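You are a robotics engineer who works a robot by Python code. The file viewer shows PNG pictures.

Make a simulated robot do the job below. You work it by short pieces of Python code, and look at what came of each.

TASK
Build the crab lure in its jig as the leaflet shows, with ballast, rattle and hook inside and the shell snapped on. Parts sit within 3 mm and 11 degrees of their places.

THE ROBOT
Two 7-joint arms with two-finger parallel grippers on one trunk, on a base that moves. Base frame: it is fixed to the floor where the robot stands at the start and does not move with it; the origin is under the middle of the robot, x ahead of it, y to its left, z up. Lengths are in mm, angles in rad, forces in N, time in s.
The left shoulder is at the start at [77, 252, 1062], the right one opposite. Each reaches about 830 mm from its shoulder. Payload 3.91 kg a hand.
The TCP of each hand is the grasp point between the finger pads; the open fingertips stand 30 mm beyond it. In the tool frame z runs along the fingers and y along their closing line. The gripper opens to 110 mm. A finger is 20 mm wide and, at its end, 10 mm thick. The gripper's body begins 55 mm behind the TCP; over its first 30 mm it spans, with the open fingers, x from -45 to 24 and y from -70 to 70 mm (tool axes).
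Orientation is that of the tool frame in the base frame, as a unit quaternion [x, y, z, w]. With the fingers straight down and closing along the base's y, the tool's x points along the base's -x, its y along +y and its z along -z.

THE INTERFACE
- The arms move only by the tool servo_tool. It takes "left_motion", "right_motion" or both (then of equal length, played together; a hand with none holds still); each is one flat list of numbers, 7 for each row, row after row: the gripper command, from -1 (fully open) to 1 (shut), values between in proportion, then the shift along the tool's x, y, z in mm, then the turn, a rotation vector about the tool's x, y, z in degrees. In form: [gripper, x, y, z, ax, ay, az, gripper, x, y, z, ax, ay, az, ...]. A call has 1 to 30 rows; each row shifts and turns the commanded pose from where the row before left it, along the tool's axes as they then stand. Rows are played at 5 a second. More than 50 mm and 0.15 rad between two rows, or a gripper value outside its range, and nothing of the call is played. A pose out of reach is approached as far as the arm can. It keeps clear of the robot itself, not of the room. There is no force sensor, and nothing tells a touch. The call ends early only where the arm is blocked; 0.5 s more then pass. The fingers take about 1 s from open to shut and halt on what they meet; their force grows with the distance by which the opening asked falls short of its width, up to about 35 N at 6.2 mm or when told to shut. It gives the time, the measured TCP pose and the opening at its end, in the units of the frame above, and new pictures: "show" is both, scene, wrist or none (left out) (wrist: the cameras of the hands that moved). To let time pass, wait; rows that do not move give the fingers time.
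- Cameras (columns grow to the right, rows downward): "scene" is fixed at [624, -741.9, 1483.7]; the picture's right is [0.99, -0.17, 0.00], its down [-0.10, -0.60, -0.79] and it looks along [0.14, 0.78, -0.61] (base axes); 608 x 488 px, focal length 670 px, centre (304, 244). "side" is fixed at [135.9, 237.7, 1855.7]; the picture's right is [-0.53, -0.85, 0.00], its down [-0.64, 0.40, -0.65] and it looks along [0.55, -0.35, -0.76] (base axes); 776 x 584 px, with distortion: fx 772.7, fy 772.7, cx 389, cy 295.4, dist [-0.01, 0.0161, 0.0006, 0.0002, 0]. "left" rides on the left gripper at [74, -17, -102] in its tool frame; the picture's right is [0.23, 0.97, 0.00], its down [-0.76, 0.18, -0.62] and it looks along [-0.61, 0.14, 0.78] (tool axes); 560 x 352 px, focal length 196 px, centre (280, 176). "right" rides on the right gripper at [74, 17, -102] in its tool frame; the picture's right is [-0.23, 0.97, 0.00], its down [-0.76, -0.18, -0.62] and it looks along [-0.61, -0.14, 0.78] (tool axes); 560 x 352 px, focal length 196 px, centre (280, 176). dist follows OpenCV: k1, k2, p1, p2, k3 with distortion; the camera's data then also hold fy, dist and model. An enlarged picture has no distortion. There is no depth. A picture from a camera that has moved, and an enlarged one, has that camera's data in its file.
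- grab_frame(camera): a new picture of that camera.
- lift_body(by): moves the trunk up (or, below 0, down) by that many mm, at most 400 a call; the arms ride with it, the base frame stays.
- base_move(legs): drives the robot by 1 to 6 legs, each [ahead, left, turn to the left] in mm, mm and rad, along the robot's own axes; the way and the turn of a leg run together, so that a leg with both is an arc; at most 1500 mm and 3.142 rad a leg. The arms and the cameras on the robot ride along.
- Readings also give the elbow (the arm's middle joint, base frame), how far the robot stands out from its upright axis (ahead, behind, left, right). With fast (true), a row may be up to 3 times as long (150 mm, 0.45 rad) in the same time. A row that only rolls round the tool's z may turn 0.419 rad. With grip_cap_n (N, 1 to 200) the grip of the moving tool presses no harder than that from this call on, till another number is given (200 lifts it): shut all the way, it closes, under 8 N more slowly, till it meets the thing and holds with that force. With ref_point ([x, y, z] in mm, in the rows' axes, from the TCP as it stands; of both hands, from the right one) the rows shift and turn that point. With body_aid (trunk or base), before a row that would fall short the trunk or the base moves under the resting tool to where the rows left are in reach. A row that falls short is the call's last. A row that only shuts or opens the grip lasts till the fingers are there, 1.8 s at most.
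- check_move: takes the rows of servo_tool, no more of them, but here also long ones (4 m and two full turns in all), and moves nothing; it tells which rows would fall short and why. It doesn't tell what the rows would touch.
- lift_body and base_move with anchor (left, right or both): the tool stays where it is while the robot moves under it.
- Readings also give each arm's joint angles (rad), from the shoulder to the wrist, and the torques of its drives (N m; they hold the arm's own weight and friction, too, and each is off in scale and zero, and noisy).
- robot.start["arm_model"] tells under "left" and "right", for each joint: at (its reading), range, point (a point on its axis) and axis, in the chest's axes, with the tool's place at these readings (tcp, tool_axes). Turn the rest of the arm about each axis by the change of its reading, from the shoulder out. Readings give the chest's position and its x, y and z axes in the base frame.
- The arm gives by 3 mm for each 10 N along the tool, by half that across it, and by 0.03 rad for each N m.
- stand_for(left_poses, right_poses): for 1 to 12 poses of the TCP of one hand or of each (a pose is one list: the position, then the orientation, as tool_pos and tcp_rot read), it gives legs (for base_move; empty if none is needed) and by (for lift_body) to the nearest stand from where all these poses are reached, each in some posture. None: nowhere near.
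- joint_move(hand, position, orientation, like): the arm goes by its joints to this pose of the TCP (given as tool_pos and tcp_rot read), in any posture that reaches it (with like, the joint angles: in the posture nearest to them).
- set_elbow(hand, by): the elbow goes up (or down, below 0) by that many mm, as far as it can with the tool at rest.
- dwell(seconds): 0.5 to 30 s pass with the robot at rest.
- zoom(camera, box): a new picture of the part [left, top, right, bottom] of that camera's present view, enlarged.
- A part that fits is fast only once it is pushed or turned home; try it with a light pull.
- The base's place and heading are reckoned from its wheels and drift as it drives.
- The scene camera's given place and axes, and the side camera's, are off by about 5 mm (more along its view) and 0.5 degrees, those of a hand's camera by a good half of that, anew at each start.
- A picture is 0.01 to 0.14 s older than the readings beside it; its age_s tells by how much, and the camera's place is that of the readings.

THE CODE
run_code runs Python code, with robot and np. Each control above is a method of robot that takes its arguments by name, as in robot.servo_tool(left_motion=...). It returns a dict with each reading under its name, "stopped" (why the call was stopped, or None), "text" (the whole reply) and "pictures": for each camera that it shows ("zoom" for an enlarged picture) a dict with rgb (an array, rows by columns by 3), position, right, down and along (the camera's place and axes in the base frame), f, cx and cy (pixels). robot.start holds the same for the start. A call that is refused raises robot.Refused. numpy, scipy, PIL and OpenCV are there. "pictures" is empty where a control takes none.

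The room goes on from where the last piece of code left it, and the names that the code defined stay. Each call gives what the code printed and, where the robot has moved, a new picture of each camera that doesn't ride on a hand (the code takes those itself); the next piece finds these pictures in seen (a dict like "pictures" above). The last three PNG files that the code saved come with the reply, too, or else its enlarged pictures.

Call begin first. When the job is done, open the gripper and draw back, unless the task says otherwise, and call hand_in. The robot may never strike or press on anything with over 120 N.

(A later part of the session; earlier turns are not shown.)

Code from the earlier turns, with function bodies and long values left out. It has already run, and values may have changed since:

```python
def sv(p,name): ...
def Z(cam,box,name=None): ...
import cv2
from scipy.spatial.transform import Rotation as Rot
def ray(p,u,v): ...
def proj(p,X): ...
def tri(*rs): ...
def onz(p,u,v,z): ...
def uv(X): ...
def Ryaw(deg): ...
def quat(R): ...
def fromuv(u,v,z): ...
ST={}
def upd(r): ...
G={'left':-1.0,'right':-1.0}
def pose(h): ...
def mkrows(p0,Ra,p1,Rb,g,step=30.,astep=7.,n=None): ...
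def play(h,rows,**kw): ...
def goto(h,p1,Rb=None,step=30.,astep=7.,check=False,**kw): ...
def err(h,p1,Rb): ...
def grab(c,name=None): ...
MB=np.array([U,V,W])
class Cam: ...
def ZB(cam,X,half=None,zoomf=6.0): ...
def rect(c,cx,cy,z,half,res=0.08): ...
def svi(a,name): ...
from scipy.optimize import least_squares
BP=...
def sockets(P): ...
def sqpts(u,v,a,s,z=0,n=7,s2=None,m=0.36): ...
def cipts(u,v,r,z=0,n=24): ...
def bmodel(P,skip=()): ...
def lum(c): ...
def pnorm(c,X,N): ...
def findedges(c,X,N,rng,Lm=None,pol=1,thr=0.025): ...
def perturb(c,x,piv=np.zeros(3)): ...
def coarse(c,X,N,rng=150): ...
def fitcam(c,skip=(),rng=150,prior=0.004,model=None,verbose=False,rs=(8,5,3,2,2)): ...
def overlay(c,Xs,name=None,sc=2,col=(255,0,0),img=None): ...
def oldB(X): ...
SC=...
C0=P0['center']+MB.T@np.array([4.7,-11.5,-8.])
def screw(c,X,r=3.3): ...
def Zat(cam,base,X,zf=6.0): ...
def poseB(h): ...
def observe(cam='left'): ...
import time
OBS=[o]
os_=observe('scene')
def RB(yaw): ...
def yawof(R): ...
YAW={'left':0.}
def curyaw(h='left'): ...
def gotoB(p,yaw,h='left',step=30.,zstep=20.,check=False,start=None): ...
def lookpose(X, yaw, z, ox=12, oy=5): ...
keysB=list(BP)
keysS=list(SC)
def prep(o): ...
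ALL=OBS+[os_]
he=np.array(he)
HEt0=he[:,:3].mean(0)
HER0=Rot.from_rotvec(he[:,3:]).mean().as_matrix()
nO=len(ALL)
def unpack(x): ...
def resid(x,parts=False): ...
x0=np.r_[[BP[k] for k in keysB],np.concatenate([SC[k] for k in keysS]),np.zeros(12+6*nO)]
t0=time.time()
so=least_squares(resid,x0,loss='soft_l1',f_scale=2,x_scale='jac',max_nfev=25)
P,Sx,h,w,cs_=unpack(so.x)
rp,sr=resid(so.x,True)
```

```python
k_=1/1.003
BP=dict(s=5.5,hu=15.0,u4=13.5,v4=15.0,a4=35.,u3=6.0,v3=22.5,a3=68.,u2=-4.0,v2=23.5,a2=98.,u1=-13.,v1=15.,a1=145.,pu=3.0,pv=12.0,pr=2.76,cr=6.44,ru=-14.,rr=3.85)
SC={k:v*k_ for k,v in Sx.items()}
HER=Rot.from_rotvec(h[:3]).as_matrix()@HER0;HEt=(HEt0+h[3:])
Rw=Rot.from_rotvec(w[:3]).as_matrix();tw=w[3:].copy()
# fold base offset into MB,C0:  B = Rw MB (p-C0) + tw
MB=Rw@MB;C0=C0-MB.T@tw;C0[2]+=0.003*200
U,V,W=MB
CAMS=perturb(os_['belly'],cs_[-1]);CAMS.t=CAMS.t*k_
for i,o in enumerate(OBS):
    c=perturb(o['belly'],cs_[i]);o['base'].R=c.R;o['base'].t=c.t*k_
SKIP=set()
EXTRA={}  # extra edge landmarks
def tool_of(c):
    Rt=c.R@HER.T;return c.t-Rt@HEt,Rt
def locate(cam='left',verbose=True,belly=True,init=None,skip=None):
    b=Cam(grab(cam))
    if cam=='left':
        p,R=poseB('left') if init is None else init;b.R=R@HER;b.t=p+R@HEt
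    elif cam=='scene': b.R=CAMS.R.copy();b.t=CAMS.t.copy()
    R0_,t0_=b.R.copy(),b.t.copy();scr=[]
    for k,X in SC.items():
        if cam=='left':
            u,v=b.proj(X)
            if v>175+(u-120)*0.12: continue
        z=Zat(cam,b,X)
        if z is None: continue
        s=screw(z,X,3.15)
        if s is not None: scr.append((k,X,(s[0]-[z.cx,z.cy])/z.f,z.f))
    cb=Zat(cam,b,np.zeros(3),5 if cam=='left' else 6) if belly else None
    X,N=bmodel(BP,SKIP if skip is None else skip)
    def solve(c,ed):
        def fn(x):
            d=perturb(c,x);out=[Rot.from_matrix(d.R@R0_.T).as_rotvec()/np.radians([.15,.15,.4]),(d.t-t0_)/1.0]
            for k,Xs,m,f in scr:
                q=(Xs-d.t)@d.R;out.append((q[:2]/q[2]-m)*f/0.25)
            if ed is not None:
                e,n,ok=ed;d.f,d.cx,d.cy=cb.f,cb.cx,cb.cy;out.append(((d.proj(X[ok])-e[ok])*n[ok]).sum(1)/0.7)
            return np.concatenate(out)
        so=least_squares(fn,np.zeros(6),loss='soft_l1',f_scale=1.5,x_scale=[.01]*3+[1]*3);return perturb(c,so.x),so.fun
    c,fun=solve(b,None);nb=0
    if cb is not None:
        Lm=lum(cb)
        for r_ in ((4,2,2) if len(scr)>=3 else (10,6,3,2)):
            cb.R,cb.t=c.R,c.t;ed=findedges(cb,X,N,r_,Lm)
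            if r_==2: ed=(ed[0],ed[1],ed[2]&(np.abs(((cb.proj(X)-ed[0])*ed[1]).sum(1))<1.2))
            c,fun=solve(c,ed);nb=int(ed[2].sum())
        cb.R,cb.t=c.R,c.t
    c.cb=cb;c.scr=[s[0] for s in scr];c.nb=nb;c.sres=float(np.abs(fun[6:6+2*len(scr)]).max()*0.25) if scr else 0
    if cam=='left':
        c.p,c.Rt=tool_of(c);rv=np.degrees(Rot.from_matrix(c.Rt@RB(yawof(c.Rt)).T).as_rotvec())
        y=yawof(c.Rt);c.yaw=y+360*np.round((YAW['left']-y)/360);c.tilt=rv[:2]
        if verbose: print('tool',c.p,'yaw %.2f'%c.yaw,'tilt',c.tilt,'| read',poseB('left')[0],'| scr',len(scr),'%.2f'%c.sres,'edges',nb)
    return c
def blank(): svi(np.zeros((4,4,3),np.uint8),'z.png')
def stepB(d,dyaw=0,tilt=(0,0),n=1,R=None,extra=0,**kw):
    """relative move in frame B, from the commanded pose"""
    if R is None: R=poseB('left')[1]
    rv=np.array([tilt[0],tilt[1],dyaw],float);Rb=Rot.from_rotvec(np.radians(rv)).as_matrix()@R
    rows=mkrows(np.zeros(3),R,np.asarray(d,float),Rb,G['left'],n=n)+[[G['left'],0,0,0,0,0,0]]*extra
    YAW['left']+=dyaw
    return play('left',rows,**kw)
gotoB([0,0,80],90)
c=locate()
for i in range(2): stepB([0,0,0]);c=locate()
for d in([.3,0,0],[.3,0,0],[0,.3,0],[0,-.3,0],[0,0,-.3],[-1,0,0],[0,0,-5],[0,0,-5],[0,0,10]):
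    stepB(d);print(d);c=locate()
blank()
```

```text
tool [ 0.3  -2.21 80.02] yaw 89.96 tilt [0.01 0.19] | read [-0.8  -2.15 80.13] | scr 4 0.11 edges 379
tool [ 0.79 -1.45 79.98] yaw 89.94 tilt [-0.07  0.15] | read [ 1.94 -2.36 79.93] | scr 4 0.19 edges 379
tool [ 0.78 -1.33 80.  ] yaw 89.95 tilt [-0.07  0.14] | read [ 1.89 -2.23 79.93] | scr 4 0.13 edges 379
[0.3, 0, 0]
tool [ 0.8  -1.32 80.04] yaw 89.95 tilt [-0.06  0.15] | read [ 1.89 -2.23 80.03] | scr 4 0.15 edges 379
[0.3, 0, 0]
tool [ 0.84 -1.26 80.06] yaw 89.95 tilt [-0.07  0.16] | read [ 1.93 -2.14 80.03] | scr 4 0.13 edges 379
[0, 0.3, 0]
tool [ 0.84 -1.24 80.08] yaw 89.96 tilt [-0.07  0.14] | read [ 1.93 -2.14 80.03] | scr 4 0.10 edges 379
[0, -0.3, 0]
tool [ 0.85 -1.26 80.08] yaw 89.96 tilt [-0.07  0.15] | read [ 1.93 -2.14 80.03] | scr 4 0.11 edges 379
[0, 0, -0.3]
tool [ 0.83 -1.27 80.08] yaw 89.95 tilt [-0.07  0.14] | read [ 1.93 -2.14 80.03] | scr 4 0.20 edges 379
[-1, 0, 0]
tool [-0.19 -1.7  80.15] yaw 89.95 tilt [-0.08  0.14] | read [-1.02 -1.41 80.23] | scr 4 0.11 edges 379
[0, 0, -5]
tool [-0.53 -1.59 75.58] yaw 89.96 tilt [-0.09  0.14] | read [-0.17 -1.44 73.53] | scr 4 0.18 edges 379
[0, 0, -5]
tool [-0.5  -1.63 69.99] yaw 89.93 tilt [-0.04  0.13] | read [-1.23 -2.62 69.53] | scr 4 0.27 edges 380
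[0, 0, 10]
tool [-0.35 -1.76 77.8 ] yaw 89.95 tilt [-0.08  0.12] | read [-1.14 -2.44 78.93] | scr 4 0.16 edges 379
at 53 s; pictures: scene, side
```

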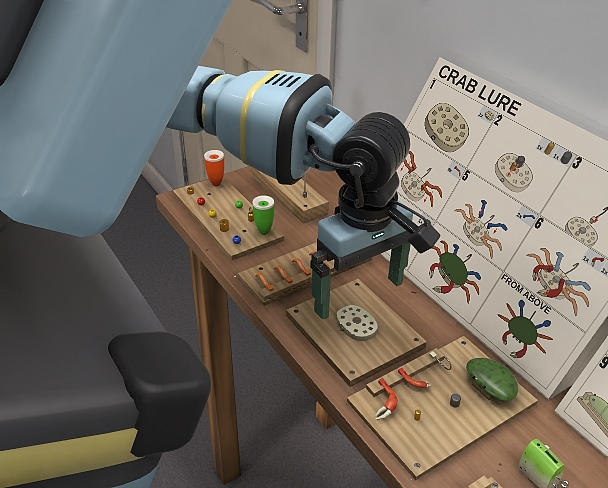

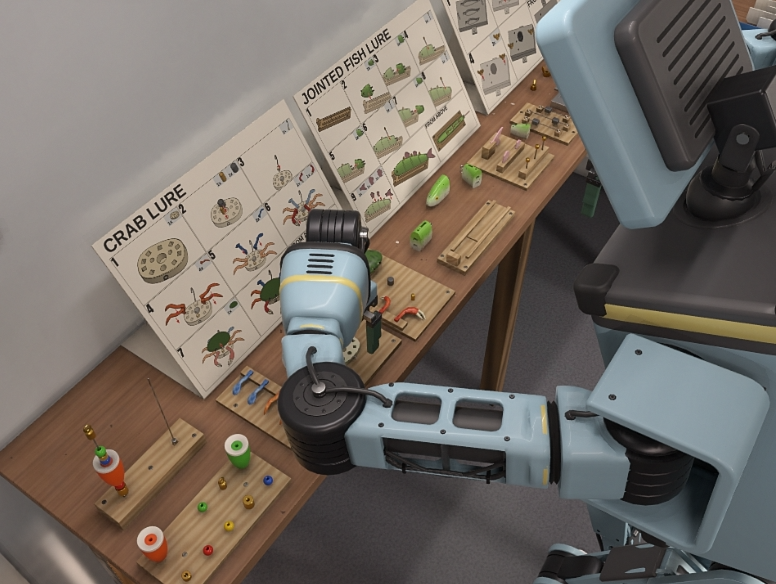

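```python
def t_(d,**k):
    global c
    p0=c.p;stepB(d,**k);c=locate(verbose=False);print(d,k,'->',c.p-p0,c.p,'yaw %.2f'%c.yaw,c.tilt,ST['t'])
t_([0,0,0],extra=3)
for i in range(5): t_([.3,0,0],extra=3)
for i in range(3): t_([0,.6,0],extra=3)
for i in range(3): t_([0,-.6,0],extra=3)
for i in range(3): t_([0,0,-.6],extra=3)
t_([0,0,-5],extra=3);t_([0,0,5],extra=3)
blank()
```

```text
[0, 0, 0] {'extra': 3} -> [-0.13  0.02  0.78] [-0.48 -1.73 78.57] yaw 89.96 [-0.08  0.14] 53.4
[0.3, 0, 0] {'extra': 3} -> [-0.03 -0.08 -0.06] [-0.51 -1.81 78.51] yaw 89.95 [-0.07  0.15] 54.3
[0.3, 0, 0] {'extra': 3} -> [0.55 0.85 1.04] [ 0.04 -0.96 79.55] yaw 89.96 [-0.05  0.14] 55.2
[0.3, 0, 0] {'extra': 3} -> [ 0.79 -0.59 -1.02] [ 0.83 -1.56 78.53] yaw 89.95 [-0.07  0.13] 56.1
[0.3, 0, 0] {'extra': 3} -> [0.01 0.09 0.01] [ 0.83 -1.46 78.54] yaw 89.96 [-0.07  0.13] 57.0
[0.3, 0, 0] {'extra': 3} -> [-0.  0. -0.] [ 0.83 -1.46 78.53] yaw 89.95 [-0.07  0.13] 57.9
[0, 0.6, 0] {'extra': 3} -> [0.49 0.75 0.84] [ 1.31 -0.71 79.38] yaw 89.98 [-0.07  0.15] 58.8
[0, 0.6, 0] {'extra': 3} -> [ 0.24  0.37 -0.46] [ 1.55 -0.34 78.92] yaw 89.95 [-0.07  0.14] 59.7
[0, 0.6, 0] {'extra': 3} -> [-0.86  0.66 -0.01] [ 0.7   0.32 78.9 ] yaw 89.96 [-0.05  0.14] 60.6
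[0, -0.6, 0] {'extra': 3} -> [ 0.01 -0.14  0.02] [ 0.71  0.18 78.92] yaw 89.95 [-0.07  0.15] 61.5
[0, -0.6, 0] {'extra': 3} -> [-0.58 -0.88  0.01] [ 0.13 -0.7  78.93] yaw 89.95 [-0.05  0.14] 62.4
[0, -0.6, 0] {'extra': 3} -> [ 0.8  -0.66 -0.  ] [ 0.93 -1.36 78.93] yaw 89.94 [-0.07  0.14] 63.3
[0, 0, -0.6] {'extra': 3} -> [0.02 0.17 0.  ] [ 0.95 -1.2  78.93] yaw 89.96 [-0.08  0.14] 64.2
[0, 0, -0.6] {'extra': 3} -> [ 0.06  0.03 -1.01] [ 1.01 -1.17 77.92] yaw 89.96 [-0.08  0.18] 65.1
[0, 0, -0.6] {'extra': 3} -> [-0.06 -0.11  0.02] [ 0.95 -1.27 77.94] yaw 89.95 [-0.06  0.15] 66.0
[0, 0, -5] {'extra': 3} -> [-0.01 -0.04 -5.02] [ 0.94 -1.32 72.92] yaw 89.95 [-0.08  0.13] 66.9
[0, 0, 5] {'extra': 3} -> [-0.12  0.01  4.97] [ 0.82 -1.31 77.89] yaw 89.96 [-0.05  0.15] 67.8
at 68 s; pictures: scene, side
```

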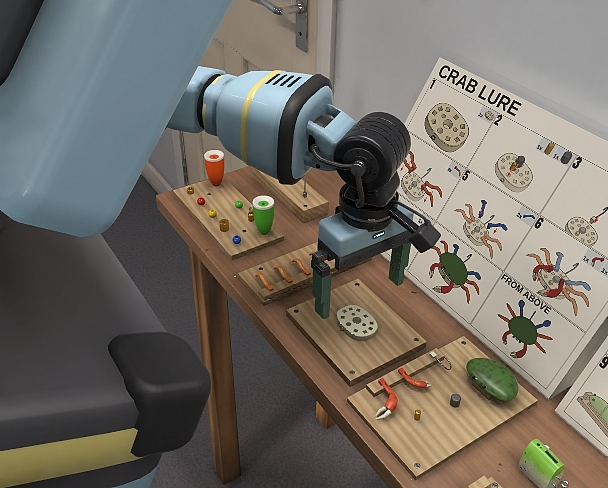

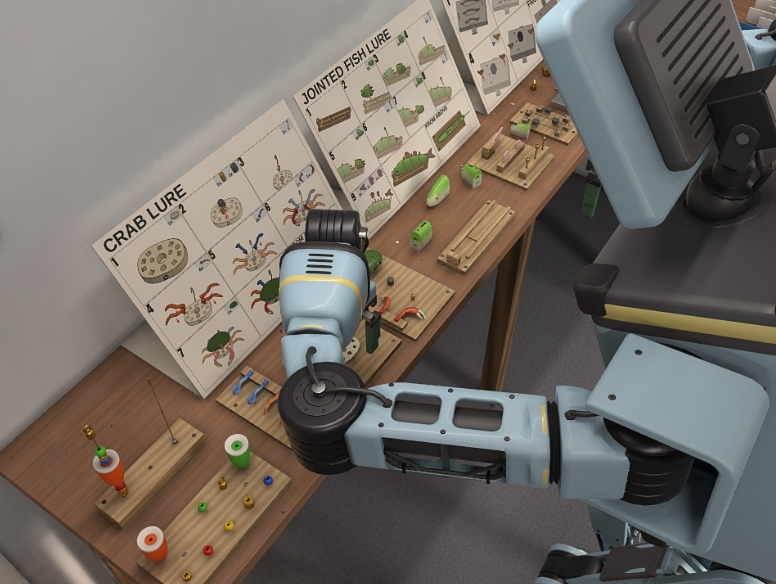

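```python
for i in range(6): t_([0,0,0],tilt=(.2,0),extra=3)
for i in range(3): t_([0,0,0],tilt=(-.4,0),extra=3)
for i in range(4): t_([0,0,0],tilt=(0,.25),extra=3)
t_([0,0,0],tilt=(0,-1),extra=3)
for i in range(4): t_([0,0,0],dyaw=.25,extra=3)
blank()
```

```text
[0, 0, 0] {'tilt': (0.2, 0), 'extra': 3} -> [-0.18 -0.23  0.05] [ 0.63 -1.55 77.93] yaw 89.95 [ 0.36 -0.18] 68.7
[0, 0, 0] {'tilt': (0.2, 0), 'extra': 3} -> [ 0.03 -0.04 -0.  ] [ 0.66 -1.59 77.93] yaw 89.96 [ 0.36 -0.15] 69.6
[0, 0, 0] {'tilt': (0.2, 0), 'extra': 3} -> [ 0.01  0.02 -0.  ] [ 0.68 -1.57 77.93] yaw 89.96 [ 0.37 -0.14] 70.5
[0, 0, 0] {'tilt': (0.2, 0), 'extra': 3} -> [ 0.1  -0.3  -0.03] [ 0.78 -1.87 77.9 ] yaw 89.97 [1.04 0.01] 71.4
[0, 0, 0] {'tilt': (0.2, 0), 'extra': 3} -> [ 0.02 -0.03 -0.93] [ 0.8  -1.91 76.97] yaw 89.96 [ 1.05 -0.01] 72.3
[0, 0, 0] {'tilt': (0.2, 0), 'extra': 3} -> [-0.05 -0.11  0.02] [ 0.75 -2.01 76.99] yaw 89.96 [ 1.04 -0.  ] 73.2
[0, 0, 0] {'tilt': (-0.4, 0), 'extra': 3} -> [-0.02 -0.02  1.01] [ 0.73 -2.03 78.  ] yaw 89.95 [ 1.04 -0.  ] 74.1
[0, 0, 0] {'tilt': (-0.4, 0), 'extra': 3} -> [-0.05  0.37 -0.91] [ 0.68 -1.66 77.09] yaw 89.95 [ 0.35 -0.15] 75.0
[0, 0, 0] {'tilt': (-0.4, 0), 'extra': 3} -> [-0.03  0.05 -0.06] [ 0.64 -1.6  77.03] yaw 89.96 [ 0.36 -0.15] 75.9
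[0, 0, 0] {'tilt': (0, 0.25), 'extra': 3} -> [0.15 0.22 0.02] [ 0.8  -1.39 77.05] yaw 89.95 [-0.07  0.12] 76.8
[0, 0, 0] {'tilt': (0, 0.25), 'extra': 3} -> [0.11 0.16 0.42] [ 0.9  -1.23 77.47] yaw 89.95 [0.22 0.56] 77.7
[0, 0, 0] {'tilt': (0, 0.25), 'extra': 3} -> [-0.    0.01 -0.02] [ 0.9  -1.22 77.45] yaw 89.96 [0.23 0.55] 78.6
[0, 0, 0] {'tilt': (0, 0.25), 'extra': 3} -> [-0.09 -0.22  0.6 ] [ 0.81 -1.44 78.06] yaw 89.97 [0.15 0.96] 79.5
[0, 0, 0] {'tilt': (0, -1), 'extra': 3} -> [-0.61 -0.17 -0.05] [ 0.2  -1.6  78.01] yaw 89.96 [0.12 0.02] 80.4
[0, 0, 0] {'dyaw': 0.25, 'extra': 3} -> [ 0.88 -0.47 -0.06] [ 1.08 -2.08 77.95] yaw 89.95 [0.12 0.05] 81.3
[0, 0, 0] {'dyaw': 0.25, 'extra': 3} -> [-0.05 -0.01  0.02] [ 1.03 -2.09 77.98] yaw 90.46 [0.11 0.05] 82.2
[0, 0, 0] {'dyaw': 0.25, 'extra': 3} -> [-0.15  0.65 -0.01] [ 0.88 -1.44 77.97] yaw 90.46 [0.14 0.06] 83.1
[0, 0, 0] {'dyaw': 0.25, 'extra': 3} -> [-0.04  0.06 -0.04] [ 0.83 -1.38 77.93] yaw 90.96 [0.13 0.07] 84.0
at 84 s; pictures: scene, side
```

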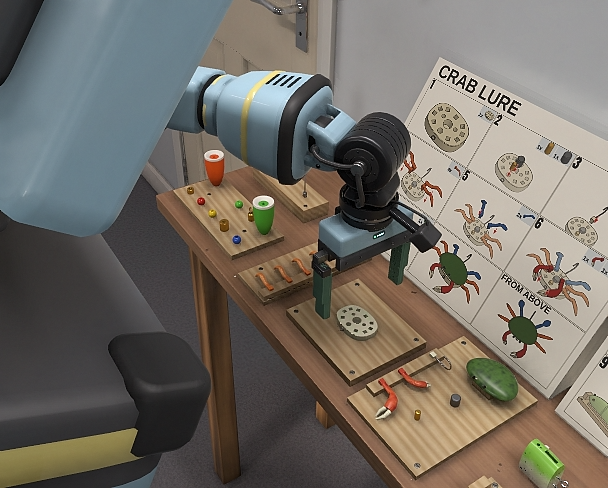

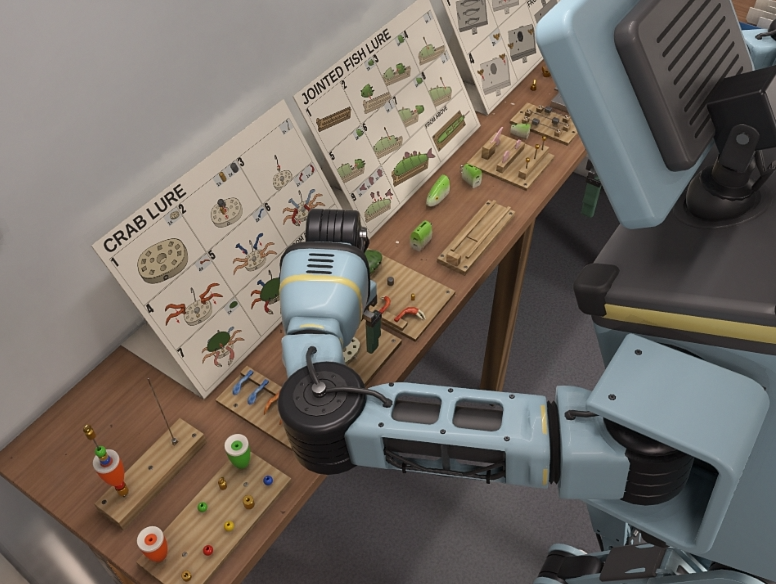

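```python
def gval(w): return float(np.clip(1-2*w/110.,-1,1))
def grip(w,n=3,**kw):
    G['left']=gval(w);r=play('left',[[G['left'],0,0,0,0,0,0]]*n,**kw);return ST['left_gripper_width']
gotoB([0,0,62],45)
print(grip(10,5))
c=locate();s=locate('scene');print(s.scr,s.nb,s.t-CAMS.t)
def toolpts(c,L): return c.p+np.asarray(L,float)@c.Rt.T
def fingermodel(w,z=30):
    L=[]
    for sg in(-1,1):
        for t in np.linspace(0,1,21):
            L+=[(-10+20*t,sg*w/2,z),(10,sg*w/2,z-20*t),(-10,sg*w/2,z-20*t),(10,sg*(w/2+10*t),z)]
    return L
tip=toolpts(c,[0,0,30])
z1=Zat('left',c,tip);z2=Zat('scene',s,tip)
F=toolpts(c,fingermodel(ST['left_gripper_width']))
overlay(z1,F,'a.png');overlay(z2,F,'b.png')
```

```text
10.1
tool [-0.69 -0.1  61.51] yaw 44.98 tilt [-0.13 -0.13] | read [-1.25  0.88 60.83] | scr 3 0.10 edges 275
['j_rr', 'j_fr', 'j_fl', 'r_f', 't_rl', 't_fr'] 367 [0.04 0.08 0.12]
at 88 s; pictures: scene, side, a.png, b.png
```

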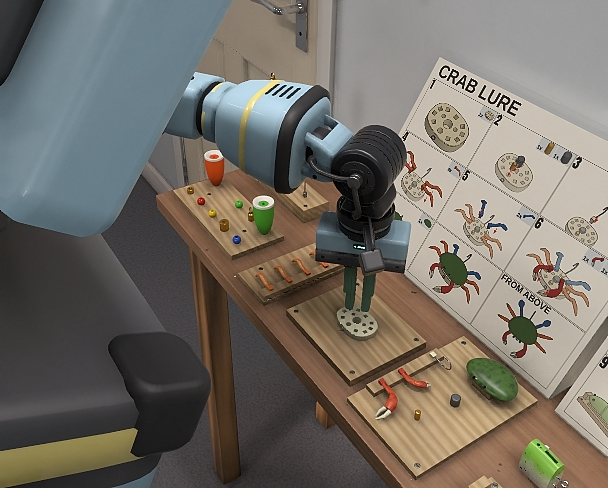

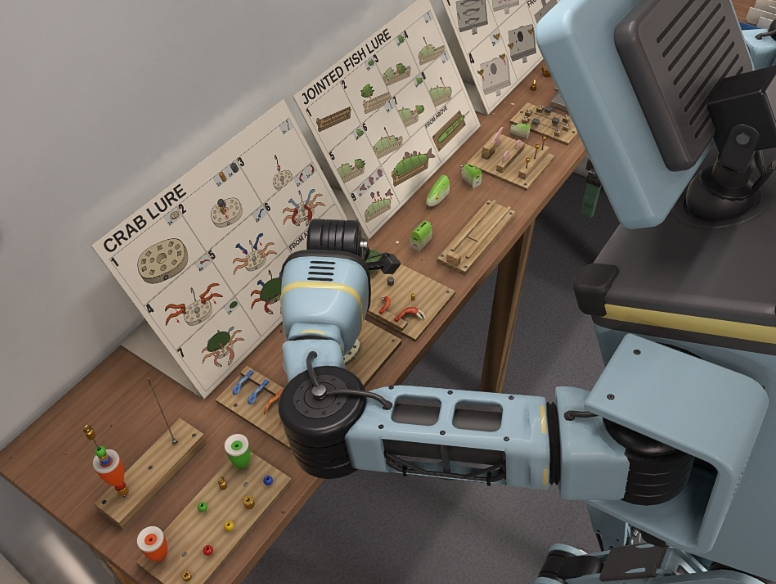

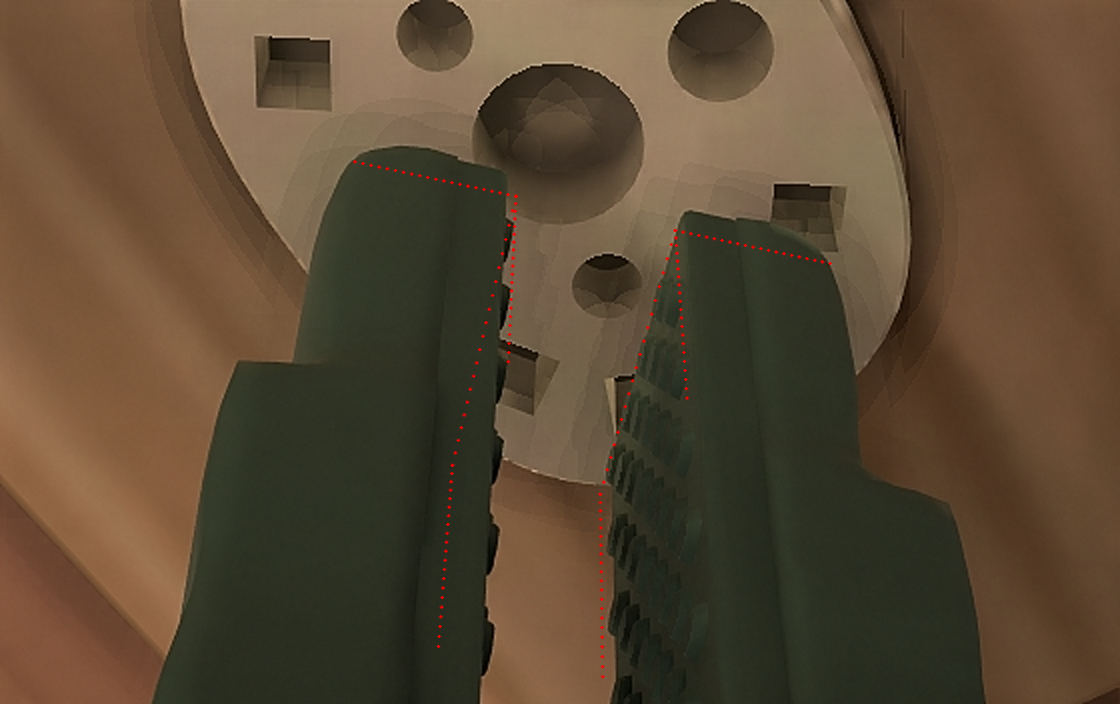

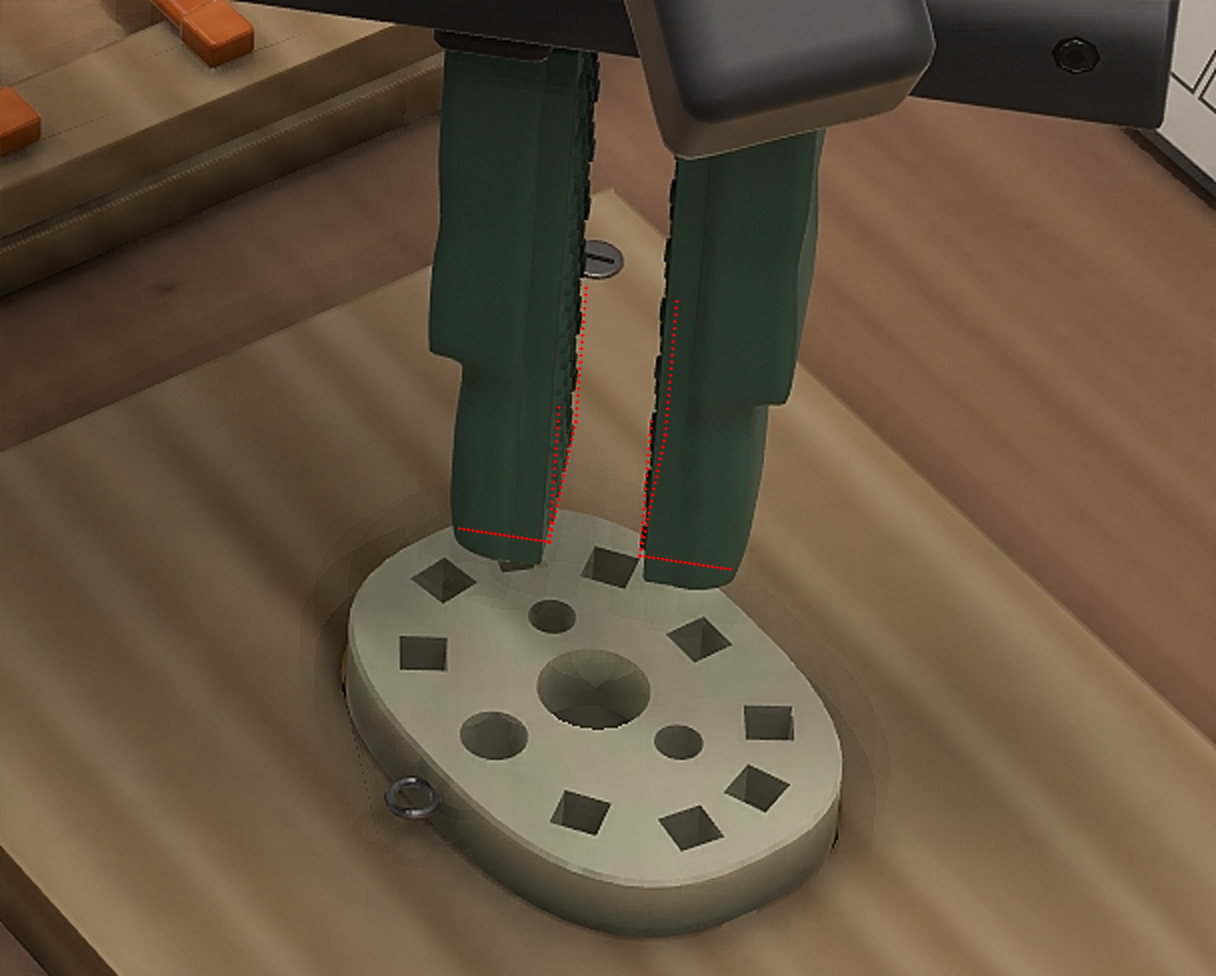

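```python
for a,b in [((507,171),(646,582)),((685,210),(543,563))]:
    X,e=tri(z1.ray(a[0]/2,a[1]/2),z2.ray(b[0]/2,b[1]/2));print(X,e,(X-c.p)@c.Rt)
grip(60,2)
gotoB([0,-60,110],0)
gotoB([15,-140,85],0)
c=locate();s=locate('scene')
za=Zat('left',c,np.array([-5,-150,0.]),2.2);svi(cv2.resize(za.img,None,fx=2,fy=2),'a.png')
svi(c.img,'b.png')
```

```text
[ -3.26 -10.97  27.29] [0.15, 0.15] [ 9.51 -5.76 34.24]
[-11.65  -3.18  28.2 ] [0.13, 0.13] [ 9.93  5.68 33.29]
tool [  14.5  -140.51   82.4 ] yaw 0.45 tilt [0.14 0.18] | read [  13.63 -139.8    83.75] | scr 4 0.16 edges 380
at 92 s; pictures: scene, side, a.png, b.png
```

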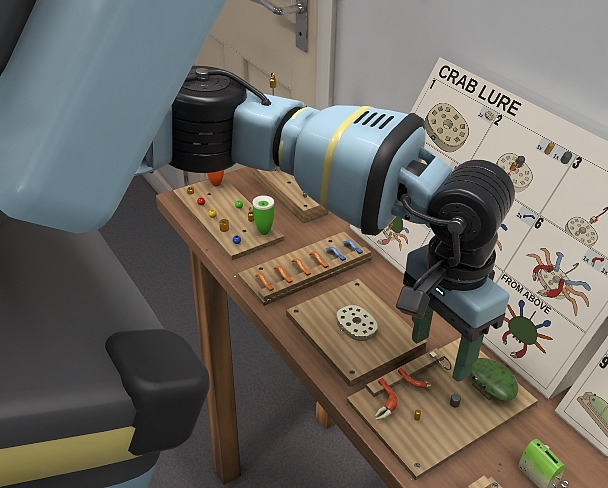

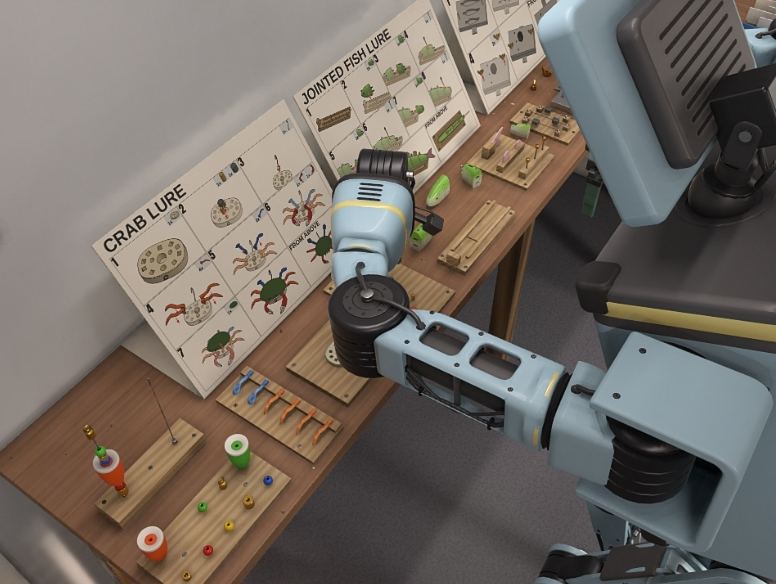

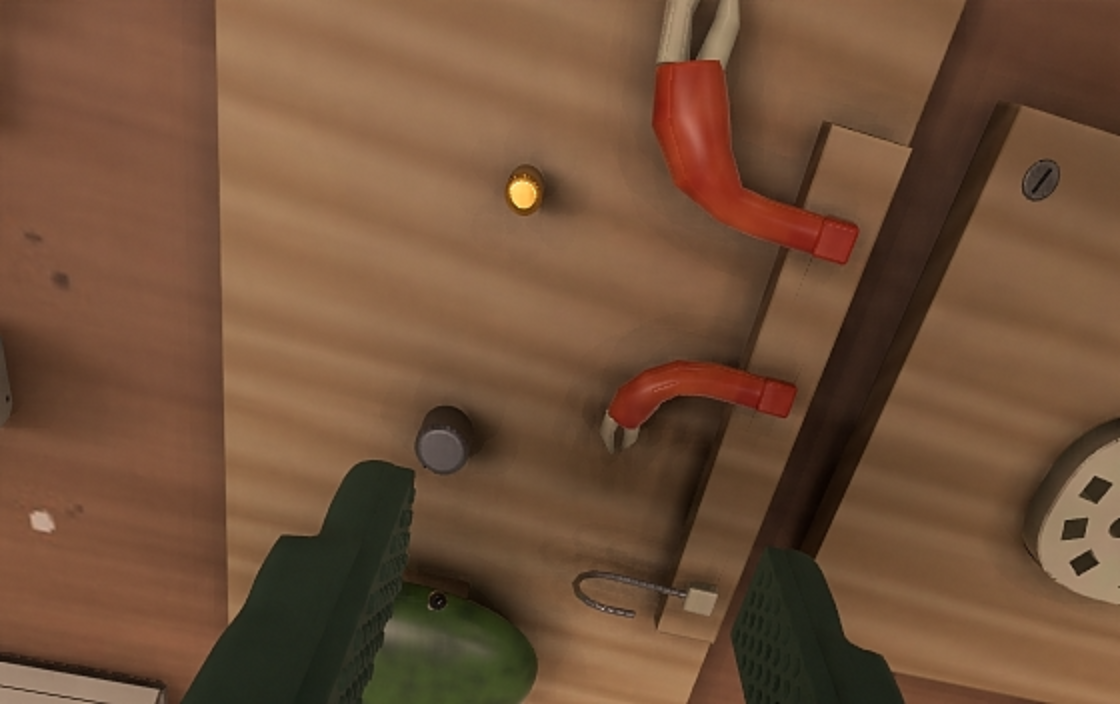

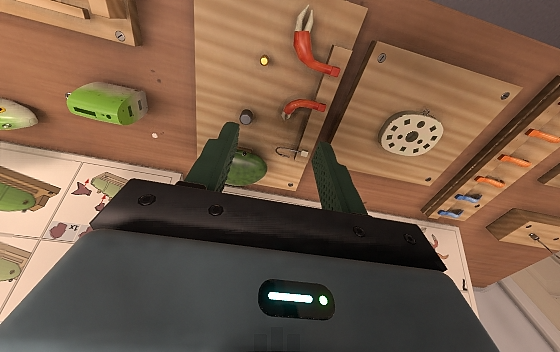

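```python
def up(c,sc=2): return cv2.resize(c.img,None,fx=sc,fy=sc,interpolation=cv2.INTER_CUBIC)
tip=toolpts(c,[10,-30,33])
z1=Zat('left',c,tip);z2=Zat('scene',s,(tip+np.array([22,-171,0]))/2);z3=Zat('left',c,np.array([-30,-163,0.]));z4=Zat('scene',s,np.array([-10,-150,0.]))
svi(up(z1),'a.png');svi(up(z2),'b.png');svi(np.hstack([np.pad(z3.img,((0,136),(0,0),(0,0))),z4.img]),'c.png')
```

```text
at 92 s; pictures: a.png, b.png, c.png
```

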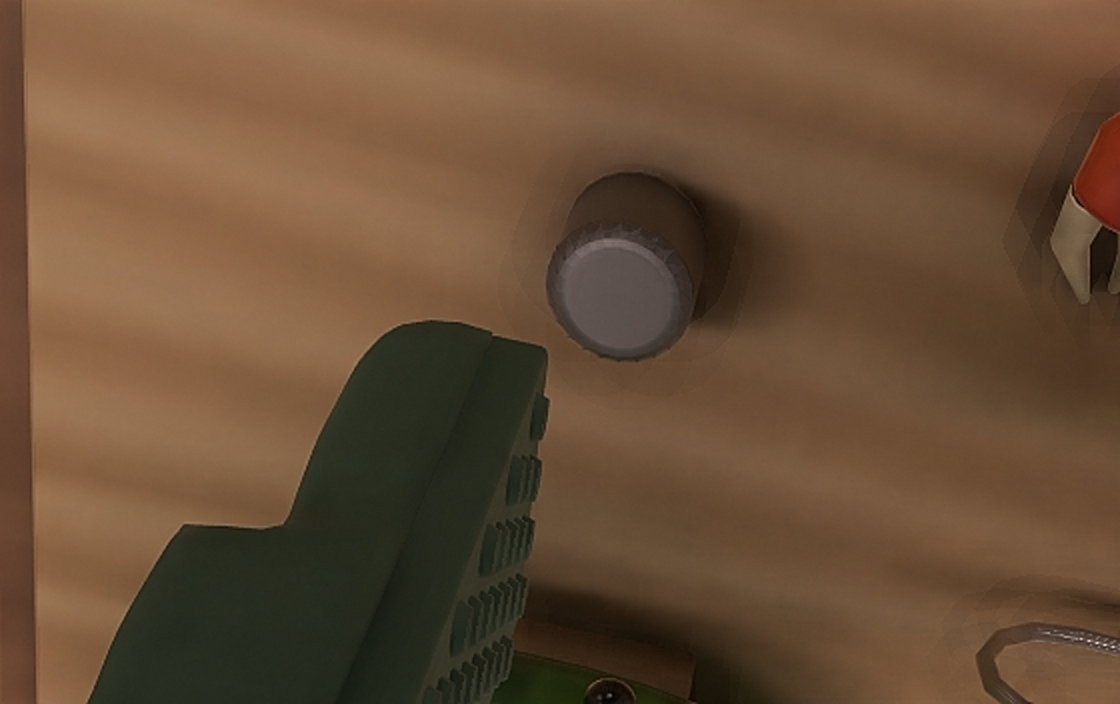

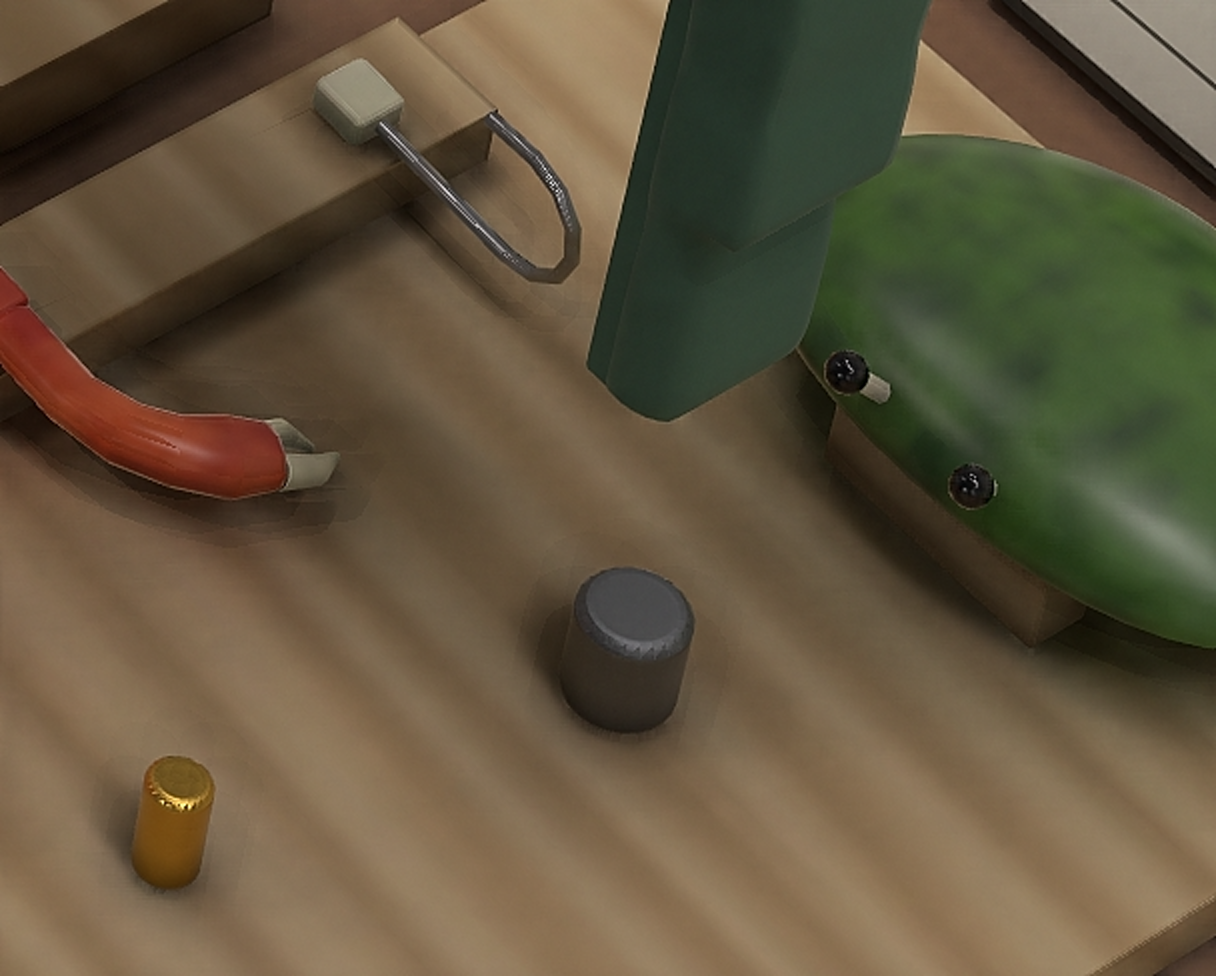

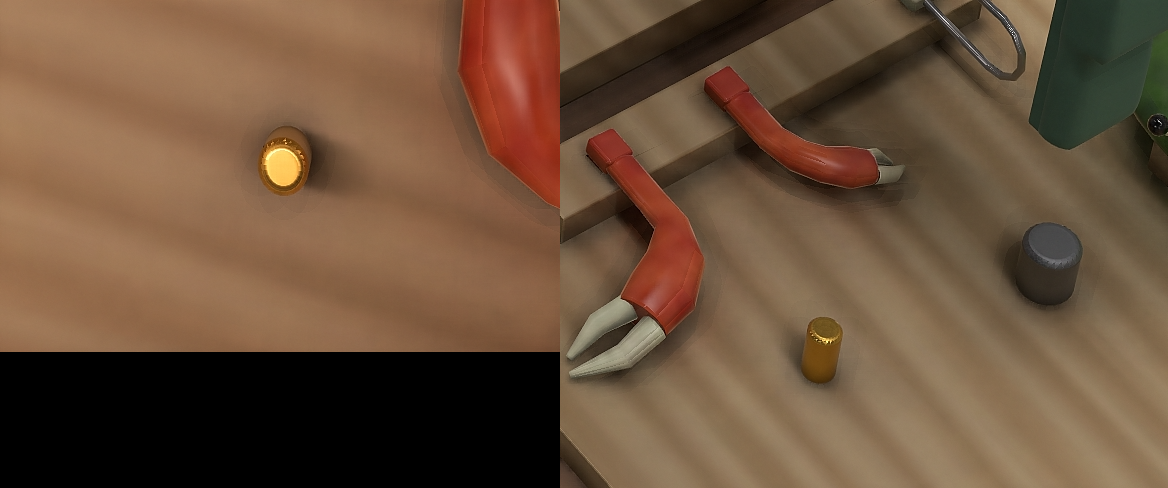

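```python
X,e=tri(z1.ray(547/2,349/2),z2.ray(587/2,364/2));print('finger',X,e,(X-c.p)@c.Rt)
Xb,e=tri(z1.ray(619/2,296/2),z2.ray(635/2,606/2));print('ballast',Xb,e)
Xr,e=tri(z3.ray(283,167),z2.ray(180/2,777/2));print('rattle',Xr,e)
def cyl(X,r,z0,z1_): return np.vstack([cipts(X[0],X[1],r,z0,48)[0],cipts(X[0],X[1],r,z1_,48)[0]])
M=np.vstack([cyl(Xb,6,-11.5,Xb[2]-1),cyl(Xr,3.3,-11.5,Xr[2]-.7)])
overlay(z1,M,'a.png');overlay(z2,M,'b.png')
# belly hole depths
cb=OBS[0]['belly'].copy();cb.R=OBS[0]['base'].R;cb.t=OBS[0]['base'].t
im=None
for z,col in((-6,(255,0,0)),(-8,(0,255,0)),(-10,(0,128,255))):
    Xm,_=bmodel(BP);Xm[:,2]=z;im=overlay(cb,Xm,None,3,col,im)
svi(im[:,:1300],'c.png')
```

```text
finger [   5.02 -171.38   48.69] [0.08, 0.08] [  9.62 -30.88  33.66]
ballast [  21.29 -171.02    1.75] [0.07, 0.07]
rattle [ -31.47 -162.73    2.04] [0.02, 0.02]
at 92 s; pictures: a.png, b.png, c.png
```

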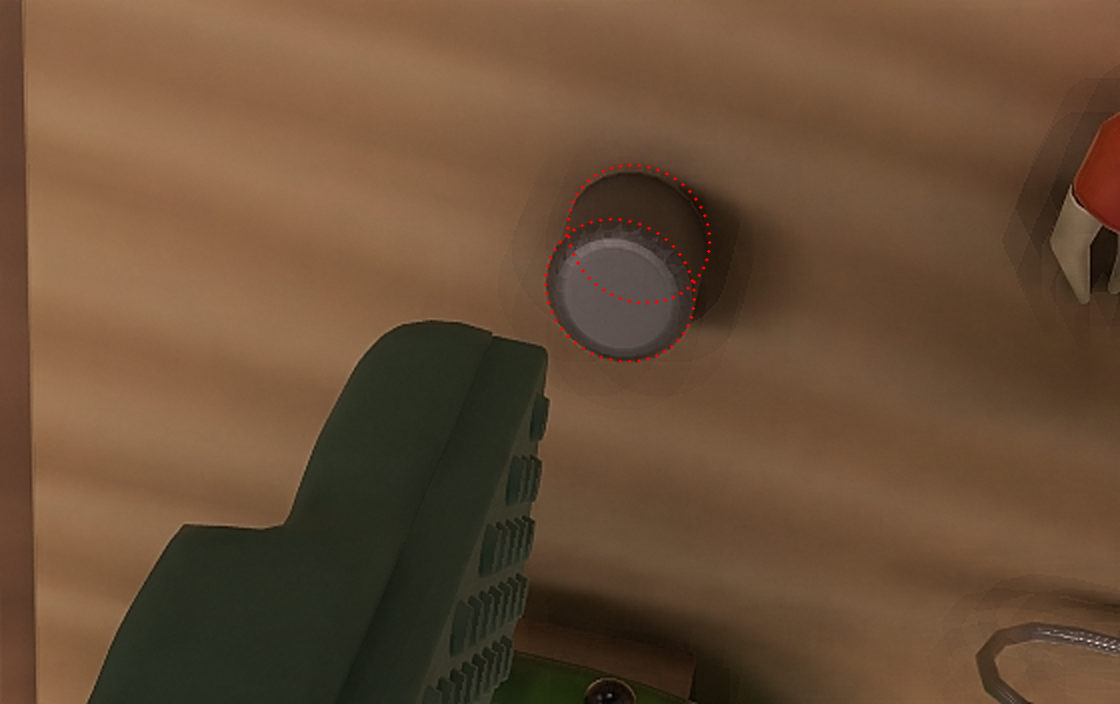

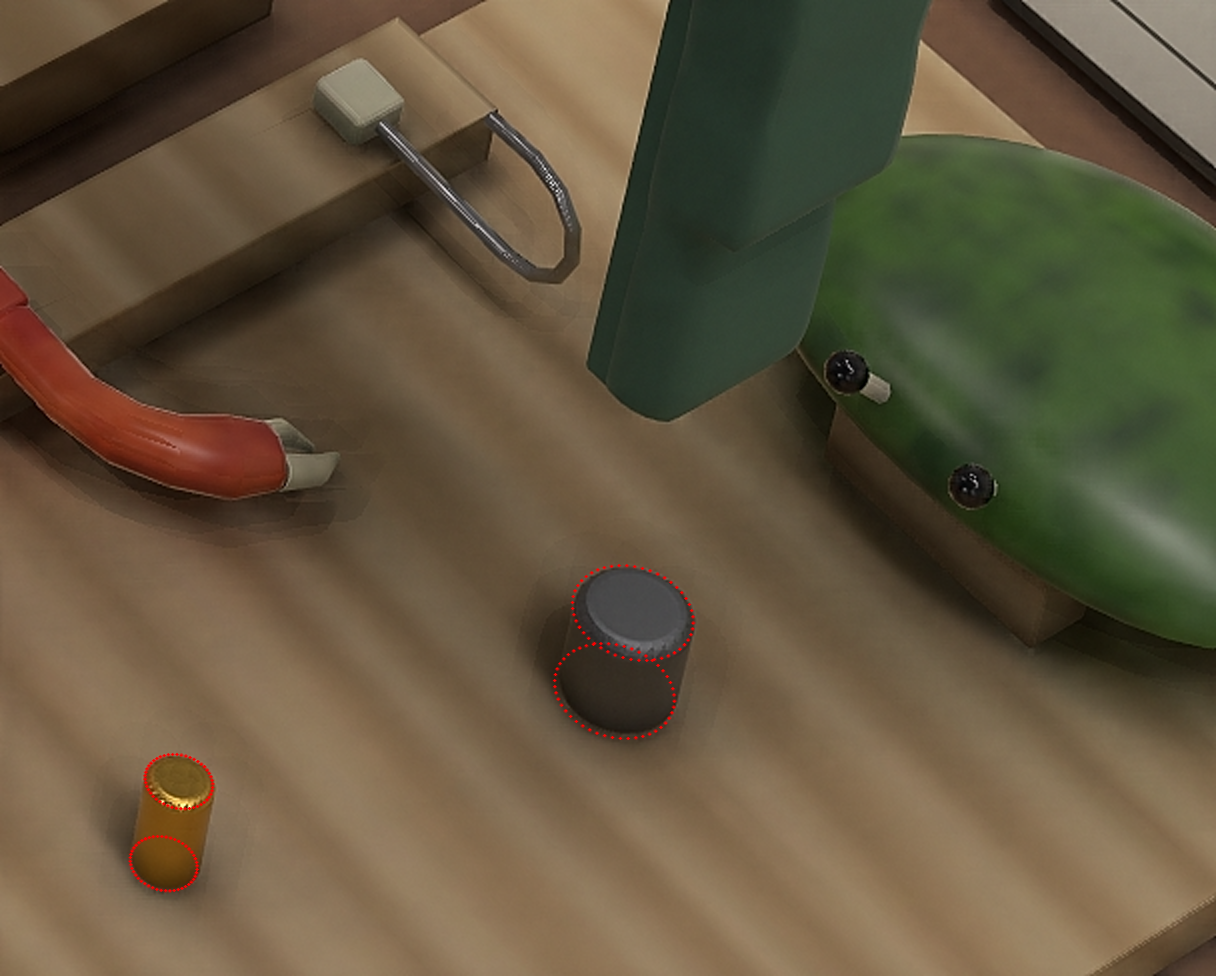

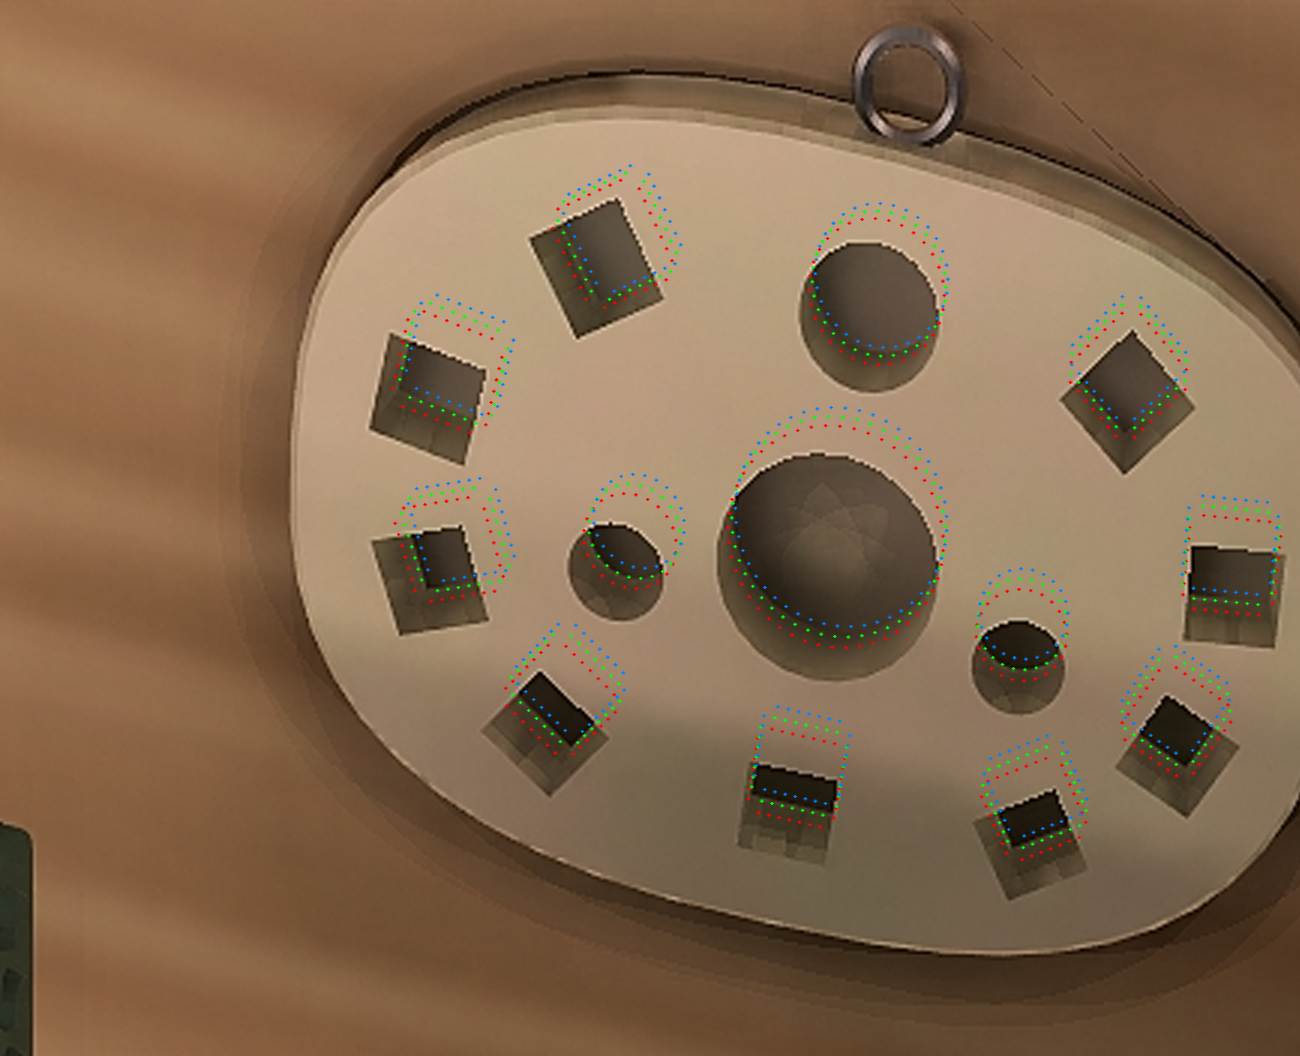

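```python
TIP=33.7
def settle(pt,target,yaw,tol=0.3,ztol=0.55,n=12,maxtilt=1.1,axes=None,verbose=False,Rgoal=None,belly=True,yawtol=0.6):
    """bring tool point pt to target (B); axes: weights on tool x,y for the test"""
    global c
    pt=np.asarray(pt,float);target=np.asarray(target,float);Rg=RB(yaw) if Rgoal is None else Rgoal
    for i in range(n):
        c=locate(verbose=False,belly=belly);e=target-toolpts(c,pt)
        rv=np.degrees(Rot.from_matrix(Rg@c.Rt.T).as_rotvec())
        et=(e@c.Rt)[:2]*(np.array(axes) if axes is not None else 1);el=np.linalg.norm(et)
        if verbose: print(i,'e',e,'rv',rv,len(c.scr),c.nb)
        if el<tol and abs(e[2])<ztol and abs(rv[2])<yawtol and np.abs(rv[:2]).max()<maxtilt+.3: break
        if i==n-1: print('not settled');break
        arm=c.Rt@(pt-[0,0,3.7]);dr=np.zeros(3)
        if abs(rv[2])>=yawtol*.8: dr[2]=rv[2]
        if np.linalg.norm(e[:2])>0.9 or np.abs(rv[:2]).max()>maxtilt+.3 or i==0:
            if np.abs(rv[:2]).max()>0.45: dr[:2]=rv[:2]
            d=e-np.cross(np.radians(dr),arm)
            if np.linalg.norm(d)<1: d*=0.7
        elif el>=tol:
            want=np.degrees(np.array([e[1],-e[0]])/-arm[2])  # tilt that would remove e
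            new=np.clip(want-rv[:2],-maxtilt,maxtilt);dr[:2]=(new+rv[:2])*0.9
            d=(e-np.cross(np.radians(dr),arm))*0.8
            if abs(e[2])<ztol: d[2]*=0.3
        else:
            d=np.array([0,0,e[2]*0.7])
        stepB(d,dyaw=dr[2],tilt=dr[:2],R=c.Rt,extra=3,n=int(max(1,np.ceil(np.linalg.norm(d)/10),np.ceil(np.linalg.norm(dr)/6))))
    print('settled after',i,'err',e,'rot',rv,'scr',len(c.scr),'%.2f'%c.sres,'edges',c.nb)
    return c
def toolfor(pt,target,yaw): return np.asarray(target,float)-RB(yaw)@np.asarray(pt,float)
def views(X,M=None,wname='a.png',sname='b.png',relocate=False):
    global c,s,zw,zs
    if relocate: c=locate()
    s=CAMS.copy();g=Cam(grab('scene'));s.img,s.f,s.cx,s.cy=g.img,g.f,g.cx,g.cy
    zw=Zat('left',c,np.asarray(X,float));zs=Zat('scene',s,np.asarray(X,float))
    if M is None: svi(up(zw),wname);svi(up(zs)[138:838,108:1108],sname)
    else: overlay(zw,M,wname);svi(overlay(zs,M)[138:838,108:1108],sname)
grip(16,3,grip_cap_n=15)
pt=np.array([3,0,TIP]);tg=np.array([Xr[0],Xr[1],8])
gotoB(toolfor(pt,tg+[0,0,15],0),0)
settle(pt,tg,0,tol=.5,verbose=True)
views(Xr,cyl(Xr,3.3,-11.5,1.3))
```

```text
0 e [ -3.67   1.1  -16.27] rv [-0.1   0.03  0.02] 4 380
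1 e [ 0.14 -1.43  0.07] rv [-0.05 -0.09 -0.03] 3 380
2 e [ 0.31  0.71 -0.01] rv [-0.05 -0.1   0.01] 3 380
3 e [0.22 0.48 0.05] rv [-0.92  0.49 -0.01] 3 380
4 e [-0.31 -0.23 -0.03] rv [-1.04  1.18 -0.01] 3 380
settled after 4 err [-0.31 -0.23 -0.03] rot [-1.04  1.18 -0.01] scr 3 0.18 edges 380
at 100 s; pictures: scene, side, a.png, b.png
```

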